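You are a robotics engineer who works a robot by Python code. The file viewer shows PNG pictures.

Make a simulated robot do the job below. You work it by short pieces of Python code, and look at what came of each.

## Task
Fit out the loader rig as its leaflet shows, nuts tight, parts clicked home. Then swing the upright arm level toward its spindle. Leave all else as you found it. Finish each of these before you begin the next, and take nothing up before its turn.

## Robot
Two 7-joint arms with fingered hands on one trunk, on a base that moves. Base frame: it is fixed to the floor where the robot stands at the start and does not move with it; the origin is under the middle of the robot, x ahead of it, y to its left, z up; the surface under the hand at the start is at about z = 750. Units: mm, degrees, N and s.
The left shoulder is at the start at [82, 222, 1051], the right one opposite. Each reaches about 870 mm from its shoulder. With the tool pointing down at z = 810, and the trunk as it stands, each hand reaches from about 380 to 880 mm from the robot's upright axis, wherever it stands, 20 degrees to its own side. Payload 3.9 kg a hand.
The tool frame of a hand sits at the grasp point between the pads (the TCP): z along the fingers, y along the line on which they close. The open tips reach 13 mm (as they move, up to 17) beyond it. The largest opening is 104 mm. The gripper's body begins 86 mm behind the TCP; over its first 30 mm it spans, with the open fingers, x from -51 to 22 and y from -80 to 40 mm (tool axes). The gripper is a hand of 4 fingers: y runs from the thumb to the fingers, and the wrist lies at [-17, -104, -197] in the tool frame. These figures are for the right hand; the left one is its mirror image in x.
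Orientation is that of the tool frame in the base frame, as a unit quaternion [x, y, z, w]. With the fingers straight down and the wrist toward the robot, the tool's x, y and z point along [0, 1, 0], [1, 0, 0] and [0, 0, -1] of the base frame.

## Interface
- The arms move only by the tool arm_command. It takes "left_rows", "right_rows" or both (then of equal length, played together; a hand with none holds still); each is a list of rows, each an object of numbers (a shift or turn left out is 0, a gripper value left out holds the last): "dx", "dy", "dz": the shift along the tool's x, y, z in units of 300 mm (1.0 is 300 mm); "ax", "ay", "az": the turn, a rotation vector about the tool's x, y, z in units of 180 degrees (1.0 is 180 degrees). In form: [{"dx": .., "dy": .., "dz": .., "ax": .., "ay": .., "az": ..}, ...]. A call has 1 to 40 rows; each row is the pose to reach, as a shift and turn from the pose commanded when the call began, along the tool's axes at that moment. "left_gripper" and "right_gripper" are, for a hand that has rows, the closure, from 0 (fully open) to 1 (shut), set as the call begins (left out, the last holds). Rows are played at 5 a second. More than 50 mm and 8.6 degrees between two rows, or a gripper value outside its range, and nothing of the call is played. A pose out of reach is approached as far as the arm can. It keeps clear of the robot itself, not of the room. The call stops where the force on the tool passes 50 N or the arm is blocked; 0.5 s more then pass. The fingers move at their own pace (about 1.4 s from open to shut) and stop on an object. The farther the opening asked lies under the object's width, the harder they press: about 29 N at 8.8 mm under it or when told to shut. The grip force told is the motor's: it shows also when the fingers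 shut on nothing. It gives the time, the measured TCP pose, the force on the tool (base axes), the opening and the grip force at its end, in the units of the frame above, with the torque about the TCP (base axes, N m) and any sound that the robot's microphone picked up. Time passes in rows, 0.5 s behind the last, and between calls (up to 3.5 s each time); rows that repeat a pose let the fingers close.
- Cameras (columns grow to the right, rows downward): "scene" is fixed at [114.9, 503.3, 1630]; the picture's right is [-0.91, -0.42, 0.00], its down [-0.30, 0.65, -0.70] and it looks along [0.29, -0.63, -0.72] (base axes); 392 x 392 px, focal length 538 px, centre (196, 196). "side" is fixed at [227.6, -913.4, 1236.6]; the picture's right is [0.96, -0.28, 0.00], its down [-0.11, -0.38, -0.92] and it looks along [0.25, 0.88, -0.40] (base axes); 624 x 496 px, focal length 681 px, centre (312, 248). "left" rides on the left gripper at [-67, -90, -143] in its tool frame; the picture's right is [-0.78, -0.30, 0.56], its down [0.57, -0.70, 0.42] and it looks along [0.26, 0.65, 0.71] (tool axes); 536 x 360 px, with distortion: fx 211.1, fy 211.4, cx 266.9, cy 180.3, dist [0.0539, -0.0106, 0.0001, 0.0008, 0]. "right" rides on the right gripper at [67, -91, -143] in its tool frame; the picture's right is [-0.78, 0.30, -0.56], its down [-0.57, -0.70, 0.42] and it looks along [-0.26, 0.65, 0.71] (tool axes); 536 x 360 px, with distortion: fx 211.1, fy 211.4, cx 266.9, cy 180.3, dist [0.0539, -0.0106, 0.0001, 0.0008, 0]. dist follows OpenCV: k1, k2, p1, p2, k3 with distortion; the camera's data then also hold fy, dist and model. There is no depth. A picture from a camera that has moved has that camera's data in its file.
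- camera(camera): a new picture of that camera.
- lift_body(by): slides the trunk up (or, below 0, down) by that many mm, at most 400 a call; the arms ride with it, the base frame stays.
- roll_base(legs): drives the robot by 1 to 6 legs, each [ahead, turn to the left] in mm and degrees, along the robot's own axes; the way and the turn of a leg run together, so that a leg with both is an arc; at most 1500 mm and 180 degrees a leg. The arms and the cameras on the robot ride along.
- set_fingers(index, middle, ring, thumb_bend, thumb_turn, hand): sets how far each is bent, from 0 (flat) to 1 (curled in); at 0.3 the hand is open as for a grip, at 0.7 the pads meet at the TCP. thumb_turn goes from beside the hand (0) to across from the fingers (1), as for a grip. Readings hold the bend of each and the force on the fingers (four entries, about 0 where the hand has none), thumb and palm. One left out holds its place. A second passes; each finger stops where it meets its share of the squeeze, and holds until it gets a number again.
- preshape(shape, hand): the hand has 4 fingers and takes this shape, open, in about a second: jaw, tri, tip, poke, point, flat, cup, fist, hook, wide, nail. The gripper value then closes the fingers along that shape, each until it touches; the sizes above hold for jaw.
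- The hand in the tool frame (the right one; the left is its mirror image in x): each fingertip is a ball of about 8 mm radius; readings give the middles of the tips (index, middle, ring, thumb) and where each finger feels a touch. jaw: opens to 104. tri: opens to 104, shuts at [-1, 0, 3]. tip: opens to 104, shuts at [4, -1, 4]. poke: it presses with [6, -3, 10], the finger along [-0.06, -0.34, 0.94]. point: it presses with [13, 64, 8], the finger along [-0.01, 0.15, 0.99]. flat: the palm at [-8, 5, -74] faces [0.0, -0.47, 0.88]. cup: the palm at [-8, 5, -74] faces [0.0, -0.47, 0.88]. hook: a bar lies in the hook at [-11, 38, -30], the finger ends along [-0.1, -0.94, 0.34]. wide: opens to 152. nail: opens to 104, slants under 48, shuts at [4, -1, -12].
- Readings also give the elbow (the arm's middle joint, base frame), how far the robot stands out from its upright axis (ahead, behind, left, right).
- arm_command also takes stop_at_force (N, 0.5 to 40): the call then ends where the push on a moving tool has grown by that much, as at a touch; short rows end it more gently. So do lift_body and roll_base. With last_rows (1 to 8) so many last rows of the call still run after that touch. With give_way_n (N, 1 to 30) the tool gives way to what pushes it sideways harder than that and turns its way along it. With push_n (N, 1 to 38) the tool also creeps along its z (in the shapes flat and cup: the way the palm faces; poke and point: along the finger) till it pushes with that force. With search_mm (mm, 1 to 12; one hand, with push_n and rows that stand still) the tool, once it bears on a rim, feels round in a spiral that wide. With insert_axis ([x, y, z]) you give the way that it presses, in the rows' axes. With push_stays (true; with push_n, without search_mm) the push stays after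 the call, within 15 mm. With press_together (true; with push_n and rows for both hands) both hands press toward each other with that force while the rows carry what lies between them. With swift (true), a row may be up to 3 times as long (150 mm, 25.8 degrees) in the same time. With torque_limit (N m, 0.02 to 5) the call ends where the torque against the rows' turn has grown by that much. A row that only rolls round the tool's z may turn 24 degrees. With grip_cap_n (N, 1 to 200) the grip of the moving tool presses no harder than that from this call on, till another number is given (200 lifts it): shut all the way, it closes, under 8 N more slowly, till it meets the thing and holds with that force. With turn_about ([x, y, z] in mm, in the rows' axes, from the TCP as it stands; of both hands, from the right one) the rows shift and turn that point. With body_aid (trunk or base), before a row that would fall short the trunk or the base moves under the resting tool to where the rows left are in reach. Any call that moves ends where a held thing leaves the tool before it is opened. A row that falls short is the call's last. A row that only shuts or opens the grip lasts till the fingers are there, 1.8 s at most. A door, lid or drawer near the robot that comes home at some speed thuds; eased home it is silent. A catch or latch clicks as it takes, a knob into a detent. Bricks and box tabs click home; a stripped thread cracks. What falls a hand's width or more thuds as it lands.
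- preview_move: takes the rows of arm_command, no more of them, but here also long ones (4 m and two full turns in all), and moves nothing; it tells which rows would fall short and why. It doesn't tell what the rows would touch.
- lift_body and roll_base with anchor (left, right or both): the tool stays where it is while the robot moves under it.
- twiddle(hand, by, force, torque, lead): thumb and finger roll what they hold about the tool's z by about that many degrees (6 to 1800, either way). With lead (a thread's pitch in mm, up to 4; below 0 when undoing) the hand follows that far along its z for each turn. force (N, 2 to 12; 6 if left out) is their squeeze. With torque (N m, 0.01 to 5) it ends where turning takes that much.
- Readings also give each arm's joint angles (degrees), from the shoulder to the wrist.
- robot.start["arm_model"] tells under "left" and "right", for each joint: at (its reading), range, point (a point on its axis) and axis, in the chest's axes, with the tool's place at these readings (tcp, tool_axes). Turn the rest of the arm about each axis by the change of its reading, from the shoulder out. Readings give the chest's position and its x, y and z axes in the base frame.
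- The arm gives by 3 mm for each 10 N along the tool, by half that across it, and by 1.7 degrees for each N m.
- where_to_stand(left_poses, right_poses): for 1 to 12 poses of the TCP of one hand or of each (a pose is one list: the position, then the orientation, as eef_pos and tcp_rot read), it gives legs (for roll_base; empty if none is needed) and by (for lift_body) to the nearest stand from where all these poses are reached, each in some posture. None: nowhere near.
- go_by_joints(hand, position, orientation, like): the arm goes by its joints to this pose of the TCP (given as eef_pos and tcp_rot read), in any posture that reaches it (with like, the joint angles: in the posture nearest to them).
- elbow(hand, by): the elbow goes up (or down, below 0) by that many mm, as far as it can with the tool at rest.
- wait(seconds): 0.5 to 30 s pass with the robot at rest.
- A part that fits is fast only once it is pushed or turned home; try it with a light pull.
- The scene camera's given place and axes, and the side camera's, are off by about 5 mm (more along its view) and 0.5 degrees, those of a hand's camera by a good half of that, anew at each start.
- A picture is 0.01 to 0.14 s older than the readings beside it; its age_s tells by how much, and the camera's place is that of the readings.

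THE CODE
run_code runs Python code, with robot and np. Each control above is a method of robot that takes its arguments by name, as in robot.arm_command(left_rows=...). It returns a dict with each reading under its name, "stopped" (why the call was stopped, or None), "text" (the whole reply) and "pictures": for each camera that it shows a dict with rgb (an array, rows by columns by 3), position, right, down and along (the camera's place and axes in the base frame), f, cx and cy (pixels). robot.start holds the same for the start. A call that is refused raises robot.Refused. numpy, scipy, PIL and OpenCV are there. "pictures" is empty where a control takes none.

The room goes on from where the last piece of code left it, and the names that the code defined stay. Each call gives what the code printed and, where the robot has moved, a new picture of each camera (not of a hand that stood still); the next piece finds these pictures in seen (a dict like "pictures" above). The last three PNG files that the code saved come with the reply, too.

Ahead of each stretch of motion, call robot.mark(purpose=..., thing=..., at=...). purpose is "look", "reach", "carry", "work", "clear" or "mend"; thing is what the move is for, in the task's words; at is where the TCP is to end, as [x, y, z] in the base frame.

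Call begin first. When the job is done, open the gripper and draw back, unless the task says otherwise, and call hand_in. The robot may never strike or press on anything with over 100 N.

Request:
begin()

```text
The code runs in /workdir/runs/start0.
clock: 0.0
left_eef_pos: [482.5, 319.6, 1077.9]
left_tcp_rot: [0.707, 0.707, 0.0, 0.001]
left_force: [-0.2, 1.0, -0.1]
left_moment: [0.01, 0.0, 0.03]
left_gripper_width: 103.4
left_grip_force: 0.1
left_shape: jaw
left_bend: [0.3, 0.3, 0.3, 0.3, 0.98]
left_finger forces: [0.0, 0.1, 0.0, 0.0, 0.1, 0.0]
left_fingertips: [[-12.2, 58.8, 2.6], [9.9, 59.7, 3.8], [34.5, 60.0, 0.5], [0.7, -60.1, 0.4]]
left_joint angles: [36.8, 66.5, 11.7, 127.1, 73.0, -113.6, 40.6]
left_elbow: [216.2, 474.7, 993.0]
right_eef_pos: [583.7, -140.1, 1084.4]
right_tcp_rot: [0.707, 0.707, 0.0, 0.0]
right_force: [-0.3, 0.6, 0.2]
right_moment: [-0.03, -0.02, -0.01]
right_gripper_width: 103.7
right_grip_force: 0.0
right_shape: jaw
right_bend: [0.3, 0.3, 0.3, 0.3, 0.98]
right_finger forces: [0.1, 0.0, 0.0, 0.0, 0.0, 0.1]
right_fingertips: [[12.2, 59.3, 2.8], [-11.1, 60.0, 4.3], [-34.9, 58.4, 0.0], [-0.4, -60.0, 0.3]]
right_joint angles: [82.9, 63.4, -40.2, 91.4, -107.9, 95.8, -139.1]
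right_elbow: [302.9, -406.3, 1117.3]
trunk travel left (down, up): [-500.0, 440.0]
robot x, y, heading: [-1.3, 0.1, -0.2]
stands out: [660.0, 235.0, 554.0, 483.0]
chest position: [0.1, -0.7, 1046.9]
chest axes: [[1.0, 0.0, -0.0002], [0.0, 1.0, -0.0001], [0.0002, 0.0001, 1.0]]
at 0 s; pictures: scene, right, left, side
```

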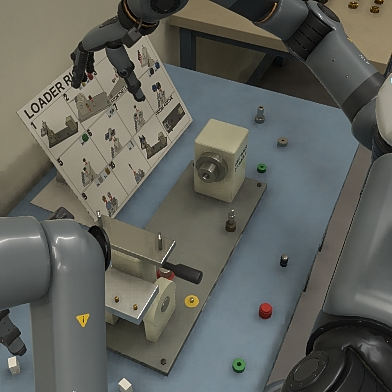

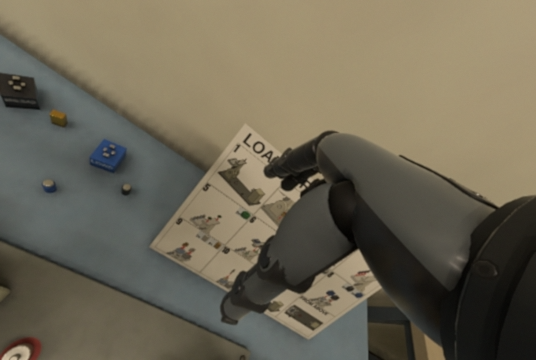

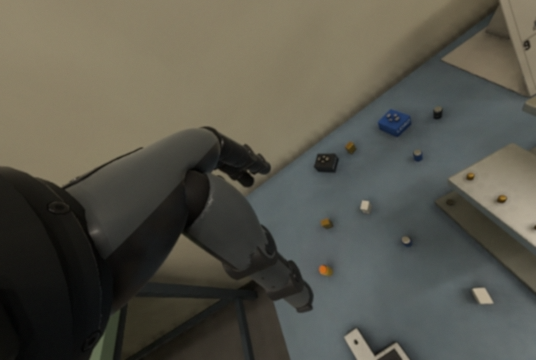

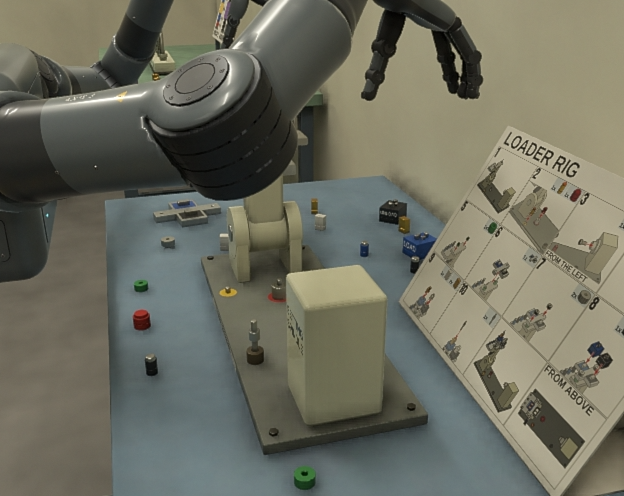

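```python
from PIL import Image
import cv2, json
print(robot.start.keys())
P=robot.start['pictures']
for k,v in P.items():
    print(k,{a:(b if a!='rgb' else b.shape) for a,b in v.items()})
def up(img,box=None,s=3,name='a.png'):
    im=Image.fromarray(img)
    if box: im=im.crop(box)
    im=im.resize((int(im.width*s),int(im.height*s)),Image.BICUBIC)
    im.save(name)
up(P['side']['rgb'],(390,110,624,496),4,'a.png')
up(P['scene']['rgb'],(0,20,210,240),5,'b.png')
up(P['scene']['rgb'],None,3,'c.png')
print(robot.start['arm_model'])
print([m for m in dir(robot) if not m.startswith('_')])
```

```text
dict_keys(['stopped', 'text', 'clock', 'left_eef_pos', 'left_tcp_rot', 'left_force', 'left_moment', 'left_gripper_width', 'left_grip_force', 'left_shape', 'left_bend', 'left_finger forces', 'left_fingertips', 'left_joint angles', 'left_elbow', 'right_eef_pos', 'right_tcp_rot', 'right_force', 'right_moment', 'right_gripper_width', 'right_grip_force', 'right_shape', 'right_bend', 'right_finger forces', 'right_fingertips', 'right_joint angles', 'right_elbow', 'trunk travel left (down, up)', 'robot x, y, heading', 'stands out', 'chest position', 'chest axes', 'pictures', 'arm_model'])
scene {'position': array([ 114.9,  503.3, 1630. ]), 'right': array([-0.9073, -0.4205,  0.    ]), 'down': array([-0.3016,  0.6506, -0.697 ]), 'along': array([ 0.2931, -0.6323, -0.7171]), 'f': 538.5, 'cx': 196.0, 'cy': 196.0, 'age_s': 0.124, 'rgb': (392, 392, 3)}
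right {'position': array([ 491.7,  -73.9, 1225.4]), 'right': array([ 0.2975, -0.776 ,  0.5562]), 'down': array([-0.7012, -0.573 , -0.4242]), 'along': array([ 0.6479, -0.2637, -0.7146]), 'f': 211.1, 'cx': 266.9, 'cy': 180.3, 'fy': 211.4, 'dist': array([ 0.0539, -0.0106,  0.0001,  0.0008,  0.    ]), 'model': 'radial', 'age_s': 0.108, 'rgb': (360, 536, 3)}
left {'position': array([ 391.4,  252.6, 1220.5]), 'right': array([-0.2966, -0.776 , -0.5566]), 'down': array([-0.7011,  0.5727, -0.4249]), 'along': array([ 0.6484,  0.2642, -0.7139]), 'f': 211.1, 'cx': 266.9, 'cy': 180.3, 'fy': 211.4, 'dist': array([ 0.0539, -0.0106,  0.0001,  0.0008,  0.    ]), 'model': 'radial', 'age_s': 0.126, 'rgb': (360, 536, 3)}
side {'position': array([ 227.6, -913.4, 1236.6]), 'right': array([ 0.9607, -0.2776,  0.    ]), 'down': array([-0.1108, -0.3836, -0.9168]), 'along': array([ 0.2546,  0.8808, -0.3993]), 'f': 681.4, 'cx': 312.0, 'cy': 248.0, 'age_s': 0.113, 'rgb': (496, 624, 3)}
{'left': {'at': [36.82, 66.49, 11.72, 127.14, 73.05, -113.56, 40.63], 'range': [[-66.0, 170.0], [-23.0, 147.0], [-147.0, 147.0], [2.0, 144.0], [-164.0, 164.0], [-115.0, 115.0], [-172.0, 172.0]], 'point': [[69.8, 153.5, 0.1], [82.1, 221.8, 4.0], [116.0, 298.0, -19.8], [215.8, 473.4, -54.0], [271.8, 427.6, 32.9], [376.9, 336.0, 228.0], [410.0, 336.0, 184.1]], 'axis': [[0.0001, -0.9553, -0.2956], [0.8004, -0.1772, 0.5727], [-0.3909, -0.8785, 0.2745], [0.6076, -0.4703, -0.64], [-0.3151, 0.5969, -0.7378], [-0.5202, -0.7589, -0.3917], [-0.6016, 0.0001, 0.7988]], 'slides': [False, False, False, False, False, False, False], 'tcp': [481.3, 319.2, 31.4], 'tool_axes': [[0.0001, 1.0, -0.0001], [1.0, -0.0001, -0.0002], [-0.0002, -0.0001, -1.0]]}, 'right': {'at': [82.9, 63.36, -40.23, 91.39, -107.9, 95.78, -139.12], 'range': [[-66.0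, 170.0], [-23.0, 147.0], [-147.0, 147.0], [2.0, 144.0], [-164.0, 164.0], [-115.0, 115.0], [-172.0, 172.0]], 'point': [[69.8, -153.6, 0.1], [90.2, -217.8, 17.3], [149.8, -279.8, 28.7], [305.5, -405.5, 71.3], [385.2, -355.3, 133.8], [478.1, -157.8, 233.1], [511.2, -157.8, 189.2]], 'axis': [[-0.0001, -0.9554, 0.2955], [-0.1234, -0.2932, -0.9481], [0.6872, -0.7144, 0.1315], [-0.4668, -0.2956, 0.8335], [0.5398, 0.6513, 0.5334], [-0.5232, 0.7559, -0.3936], [0.6018, 0.0007, -0.7987]], 'slides': [False, False, False, False, False, False, False], 'tcp': [582.6, -140.9, 36.6], 'tool_axes': [[-0.0006, 1.0, 0.0003], [1.0, 0.0006, 0.0], [0.0, 0.0003, -1.0]]}}
['Refused', 'start']
at 0 s; pictures: a.png, b.png, c.png
```

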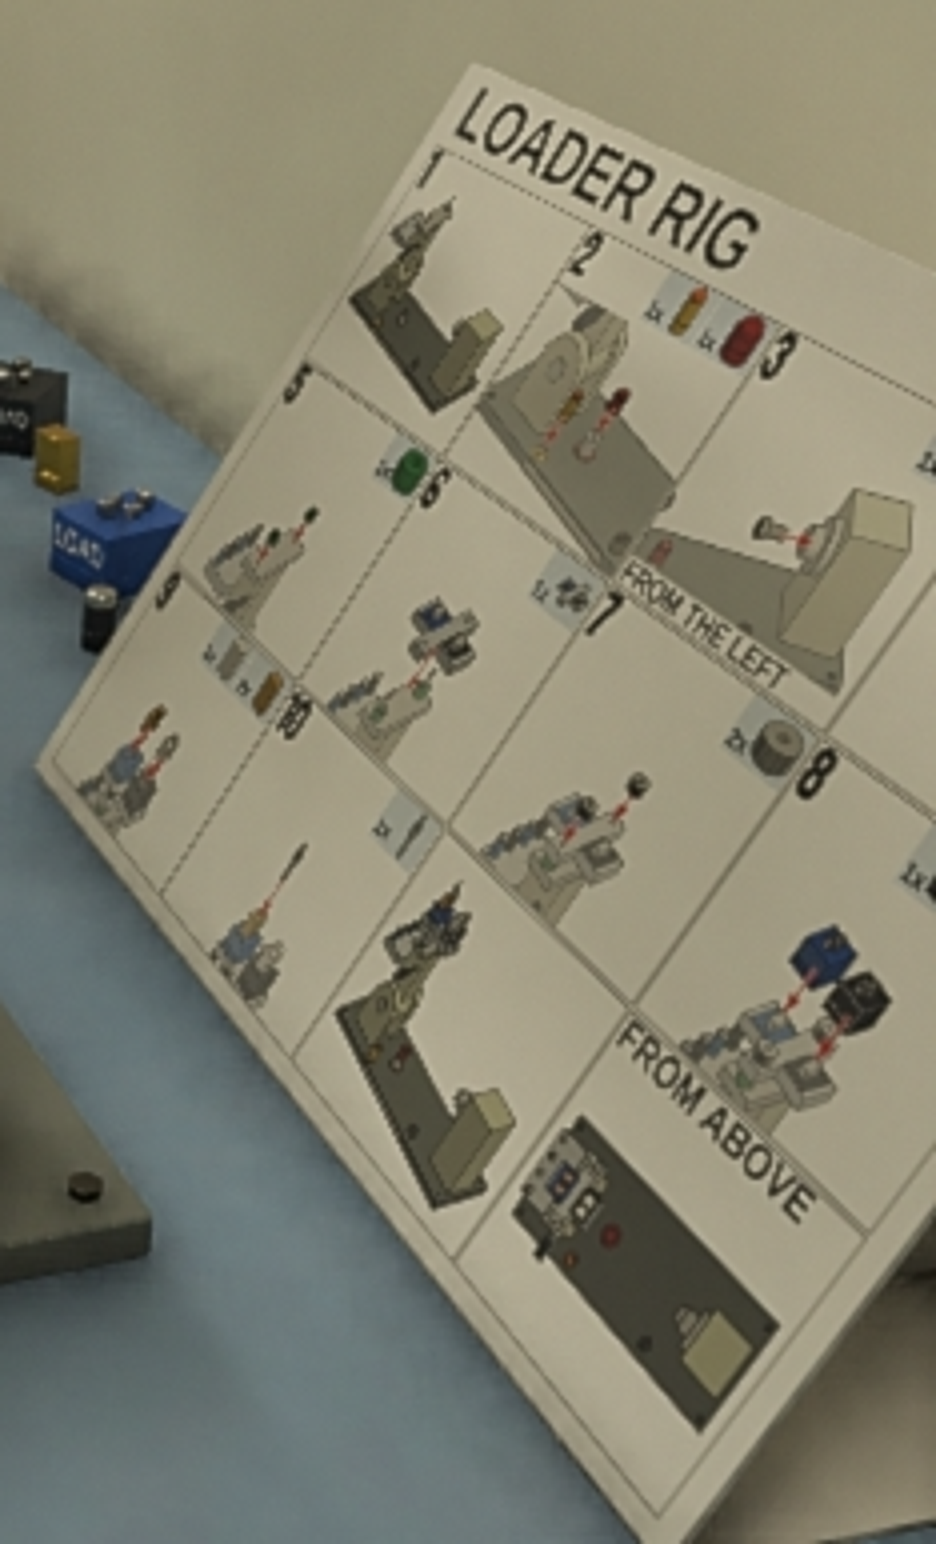

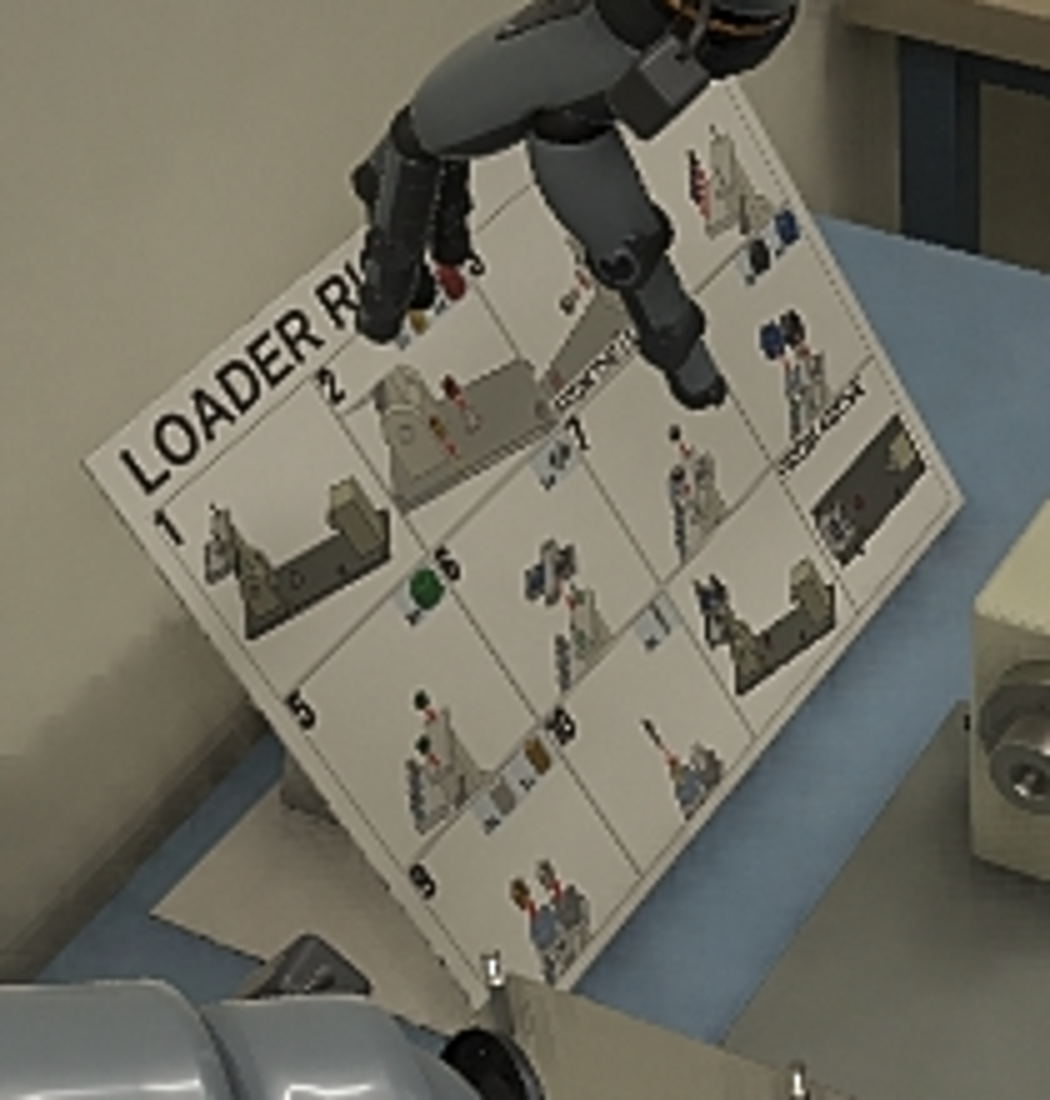

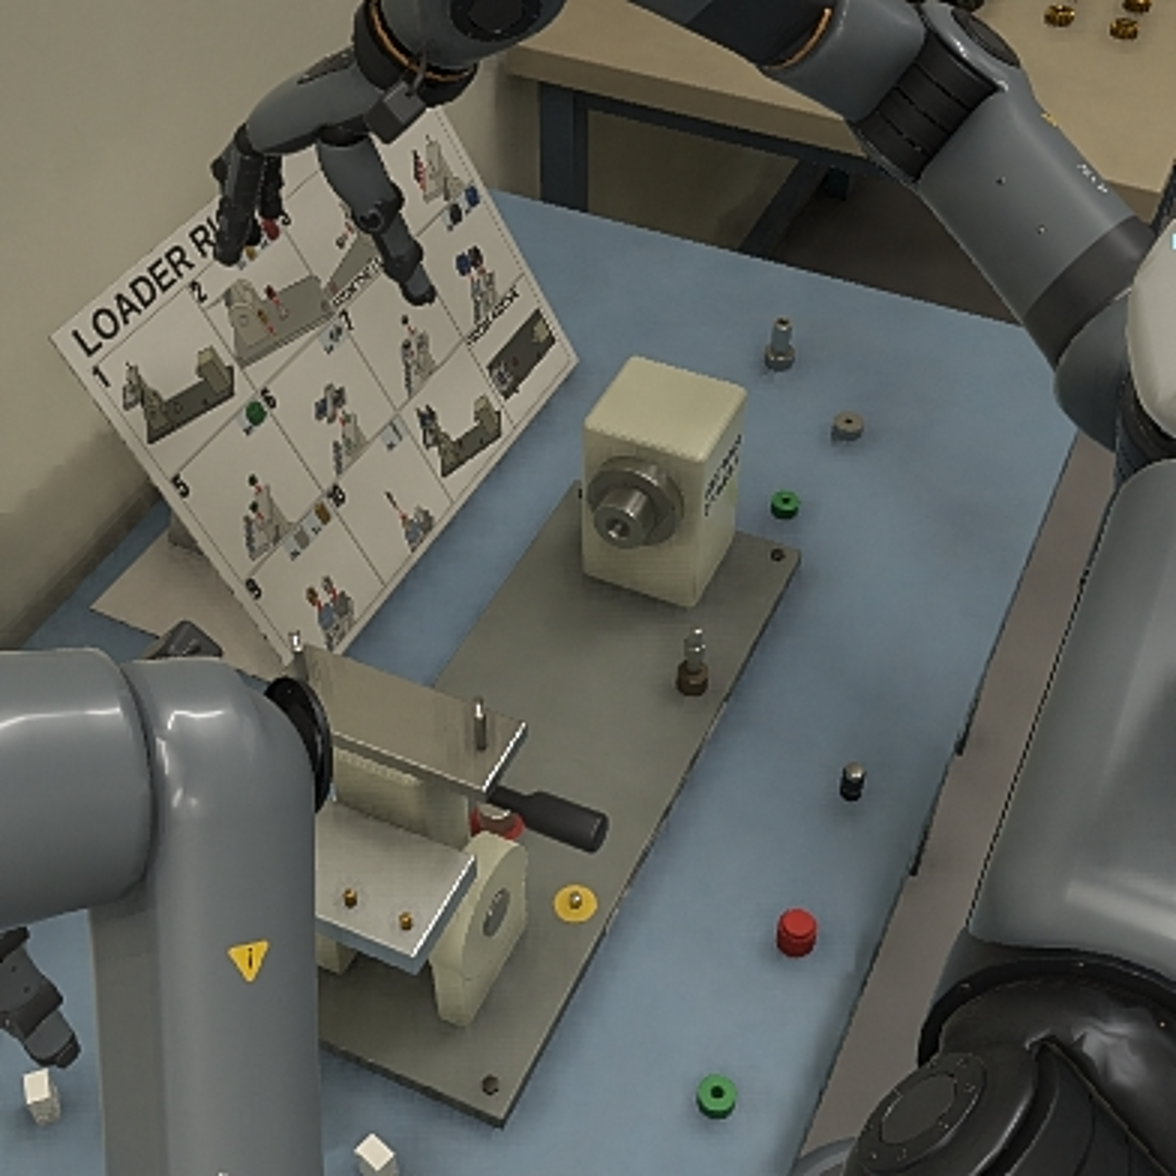

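```python
from scipy.spatial.transform import Rotation as Rot
def cam(name,n=1):
    acc=None
    for i in range(n):
        r=robot.camera(camera=name)
        p=r['pictures'][name]
        acc=p['rgb'].astype(np.float32) if acc is None else acc+p['rgb']
    p=dict(p); p['rgb']=np.clip(acc/n+0.5,0,255).astype(np.uint8); p['f32']=acc/n
    return p
def ray(p,u,v):
    if 'dist' in p:
        K=np.array([[p['f'],0,p['cx']],[0,p['fy'],p['cy']],[0,0,1]])
        x,y=cv2.undistortPoints(np.array([[[u,v]]],float),K,np.array(p['dist'],float))[0,0]
    else:
        x,y=(u-p['cx'])/p['f'],(v-p['cy'])/p['f']
    d=np.array(p['along'])+x*np.array(p['right'])+y*np.array(p['down'])
    return np.array(p['position'],float),d/np.linalg.norm(d)
def onz(p,u,v,z):
    o,d=ray(p,u,v); return o+d*(z-o[2])/d[2]
def proj(p,X):
    X=np.atleast_2d(np.array(X,float))-p['position']
    z=X@p['along']; x=X@p['right']/z; y=X@p['down']/z
    if 'dist' in p:
        k1,k2,p1,p2,k3=p['dist']; r2=x*x+y*y
        s=1+k1*r2+k2*r2*r2
        x,y=x*s+2*p1*x*y+p2*(r2+2*x*x), y*s+p1*(r2+2*y*y)+2*p2*x*y
        return np.stack([p['cx']+p['f']*x,p['cy']+p['fy']*y],-1).squeeze()
    return np.stack([p['cx']+p['f']*x,p['cy']+p['f']*y],-1).squeeze()
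def tri(*obs):
    A=np.zeros((3,3));b=np.zeros(3);rs=[]
    for p,u,v in obs:
        o,d=ray(p,u,v);M=np.eye(3)-np.outer(d,d);A+=M;b+=M@o;rs.append((o,M))
    X=np.linalg.solve(A,b)
    return X.round(1),[round(float(np.linalg.norm(M@(X-o))),1) for o,M in rs]
from PIL import ImageDraw
def zoom(p,box,s,name,grid=10,gamma=1.0,pts=None):
    img=p['rgb'] if isinstance(p,dict) else p
    if gamma!=1: img=(255*(img/255.)**gamma).astype(np.uint8)
    im=Image.fromarray(img).crop(box); im=im.resize((int(im.width*s),int(im.height*s)),Image.BICUBIC)
    d=ImageDraw.Draw(im)
    if grid:
        for u in range(-(-box[0]//grid)*grid,box[2],grid):
            x=(u-box[0]+0.5)*s; d.line([(x,0),(x,6)],fill=(255,255,0)); d.text((x+1,6),str(u),fill=(255,255,0))
        for v in range(-(-box[1]//grid)*grid,box[3],grid):
            y=(v-box[1]+0.5)*s; d.line([(0,y),(6,y)],fill=(255,255,0)); d.text((8,y-5),str(v),fill=(255,255,0))
    if pts is not None:
        for u,v in np.atleast_2d(pts):
            x=(u-box[0]+0.5)*s;y=(v-box[1]+0.5)*s
            d.line([(x-4,y),(x+4,y)],fill=(255,0,255));d.line([(x,y-4),(x,y+4)],fill=(255,0,255))
    if name: im.save(name)
    return im
S0=cam('side',8);C0=cam('scene',8);L0=cam('left',8);R0=cam('right',8)
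zoom(S0,(95,160,445,340),4,'a.png',20)
zoom(L0,(280,60,536,360),4,'b.png',20,0.75)
zoom(R0,(0,40,400,360),3.5,'c.png',20,0.75)
print(robot.camera(camera='side')['clock'])
```

```text
Traceback (most recent call last):
  File "code2", line 57, in <module>
    print(robot.camera(camera='side')['clock'])
          ~~~~~~~~~~~~~~~~~~~~~~~~~~~^^^^^^^^^
KeyError: 'clock'
at 0 s; pictures: a.png, b.png, c.png
```

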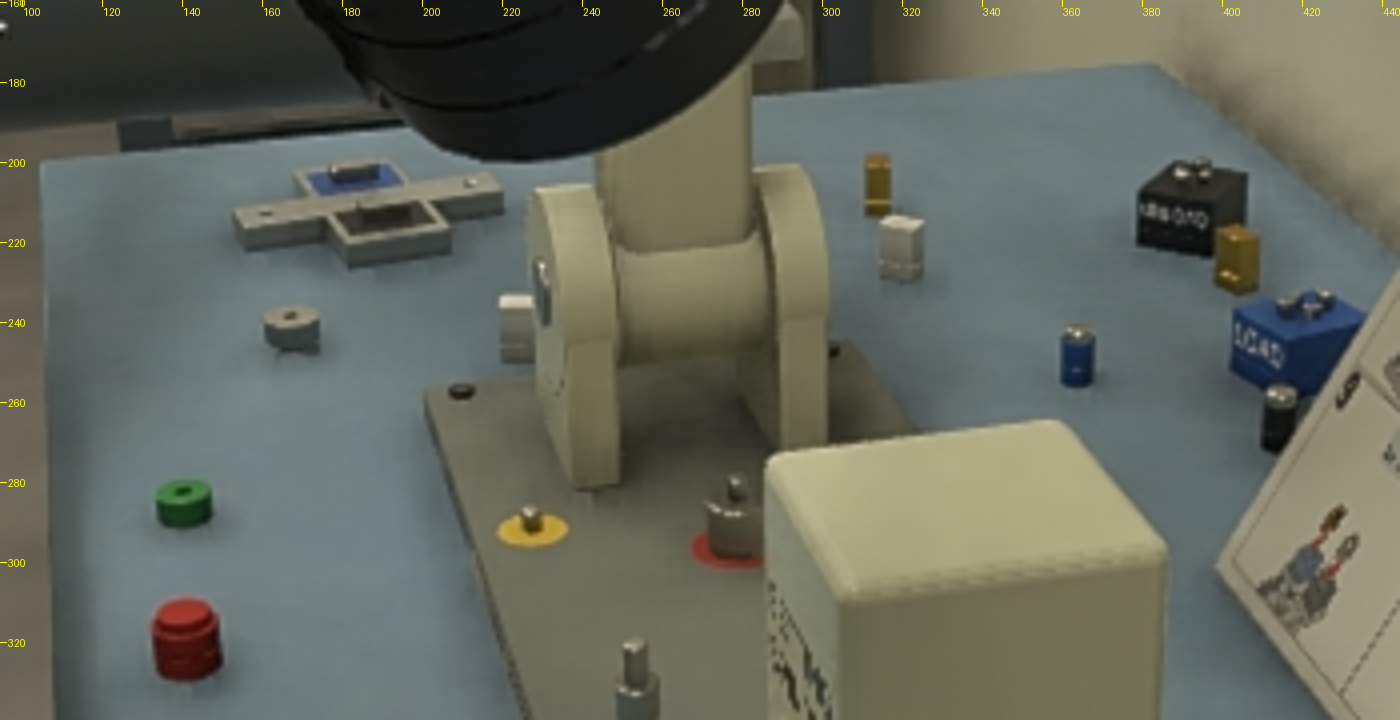

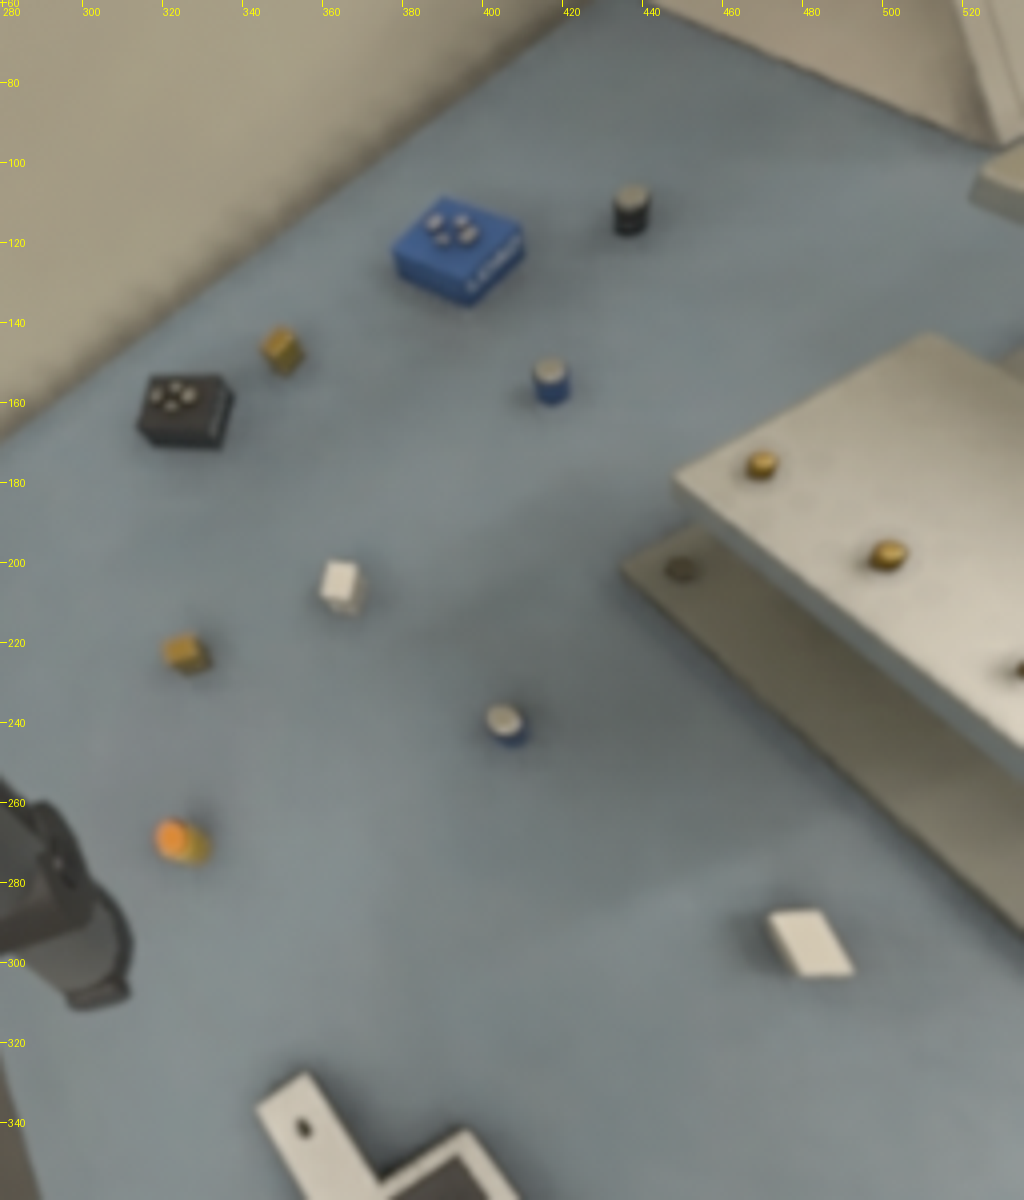

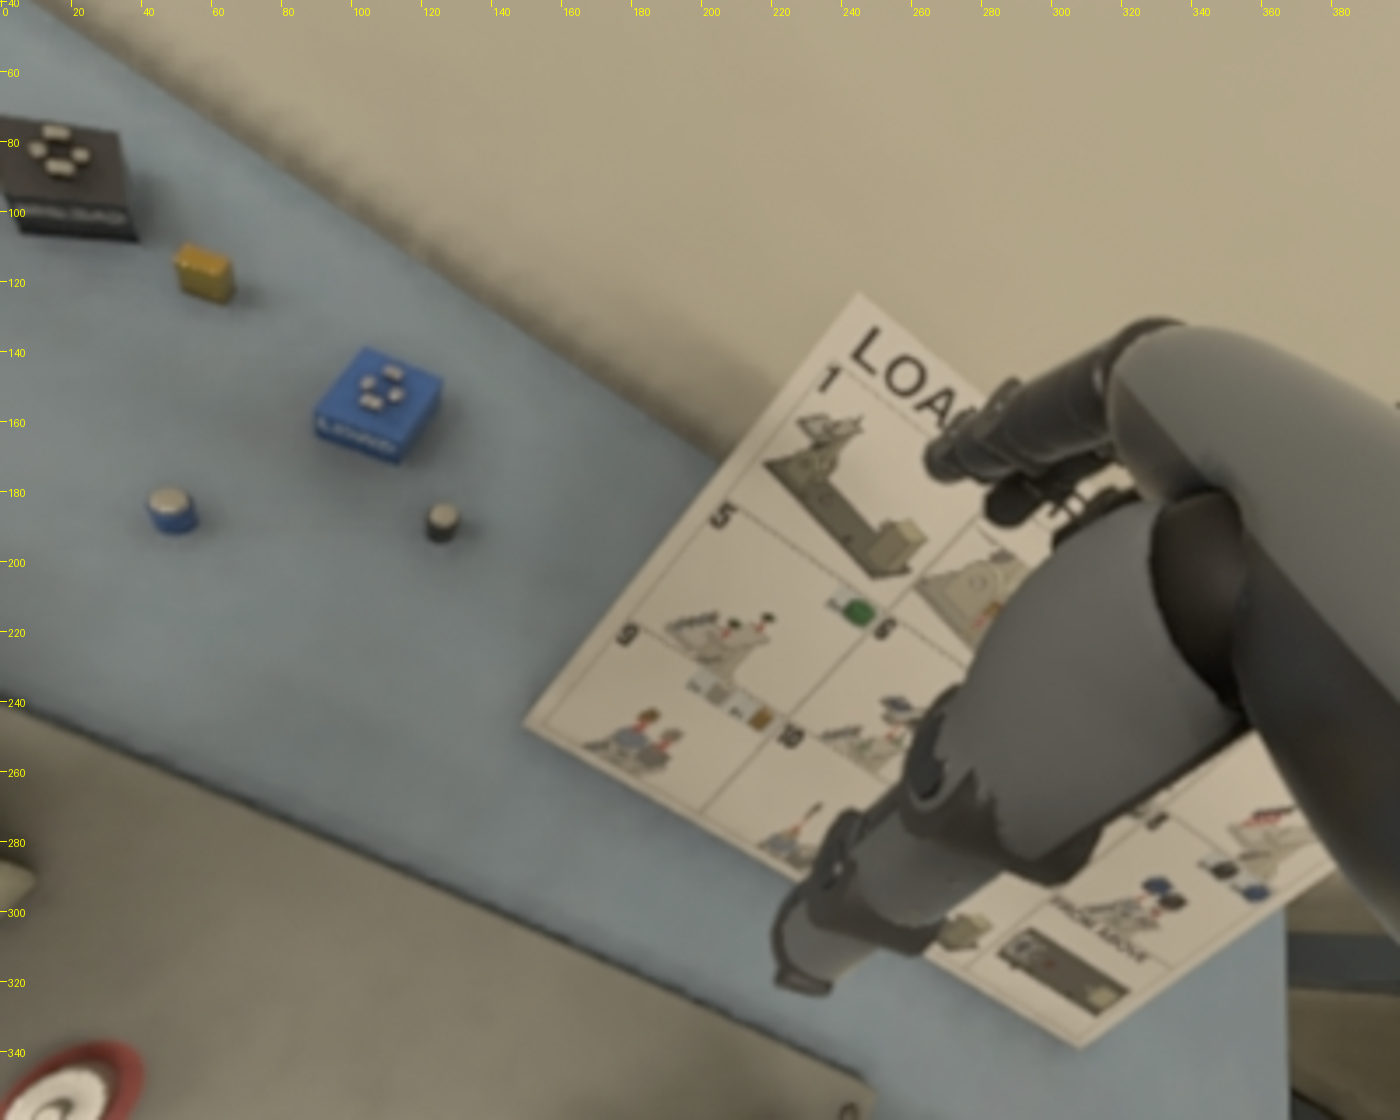

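```python
print(robot.camera(camera='side').keys())
TL=tri((S0,508,126),(C0,16.6,112),(R0,245,123)); print('TL',TL)
BL=tri((S0,398.5,301),(R0,149,246)); print('BL',BL)
BR=tri((C0,192.5,120),(R0,308,338.5),(S0,559,500)); print('BR',BR)
TL,BL,BR=TL[0],BL[0],BR[0]
TR=TL+BR-BL; print(TR, proj(C0,TR),proj(S0,TR))
def rect(p,s=3.0,box=None):
    W=np.linalg.norm(BR-BL);H=np.linalg.norm(TL-BL)
    ex=(BR-BL)/W;ey=(BL-TL)/H
    if box is None: box=(-5,-5,W+5,H+5)
    xs=np.arange(box[0],box[2],1/s);ys=np.arange(box[1],box[3],1/s)
    X=TL+xs[None,:,None]*ex+ys[:,None,None]*ey
    uv=proj(p,X.reshape(-1,3)).reshape(len(ys),len(xs),2).astype(np.float32)
    return cv2.remap(p['f32'].astype(np.float32),uv[...,0],uv[...,1],cv2.INTER_CUBIC)
def sv(a,name,g=1.3): Image.fromarray(np.clip(a*g,0,255).astype(np.uint8)).save(name)
print(np.linalg.norm(BR-BL),np.linalg.norm(TL-BL))
sv(rect(S0,4.5),'a.png',1.5);sv(rect(C0,4.5),'b.png',1.5)
zoom(C0,(90,190,300,392),6,'c.png',10)
```

```text
dict_keys(['stopped', 'text', 'taken', 'pictures'])
TL (array([ 752.7,  -86.2, 1016.7]), [3.9, 7.6, 4.4])
BL (array([603.1, -79.3, 755.4]), [0.6, 0.6])
BR (array([ 591. , -500.6,  760.8]), [6.3, 6.0, 1.2])
[ 740.6 -507.5 1022.1] [134.95619482  15.15247333] [763.4683701  229.12945422]
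421.50831545771433 301.17347160731146
at 0 s; pictures: a.png, b.png, c.png
```

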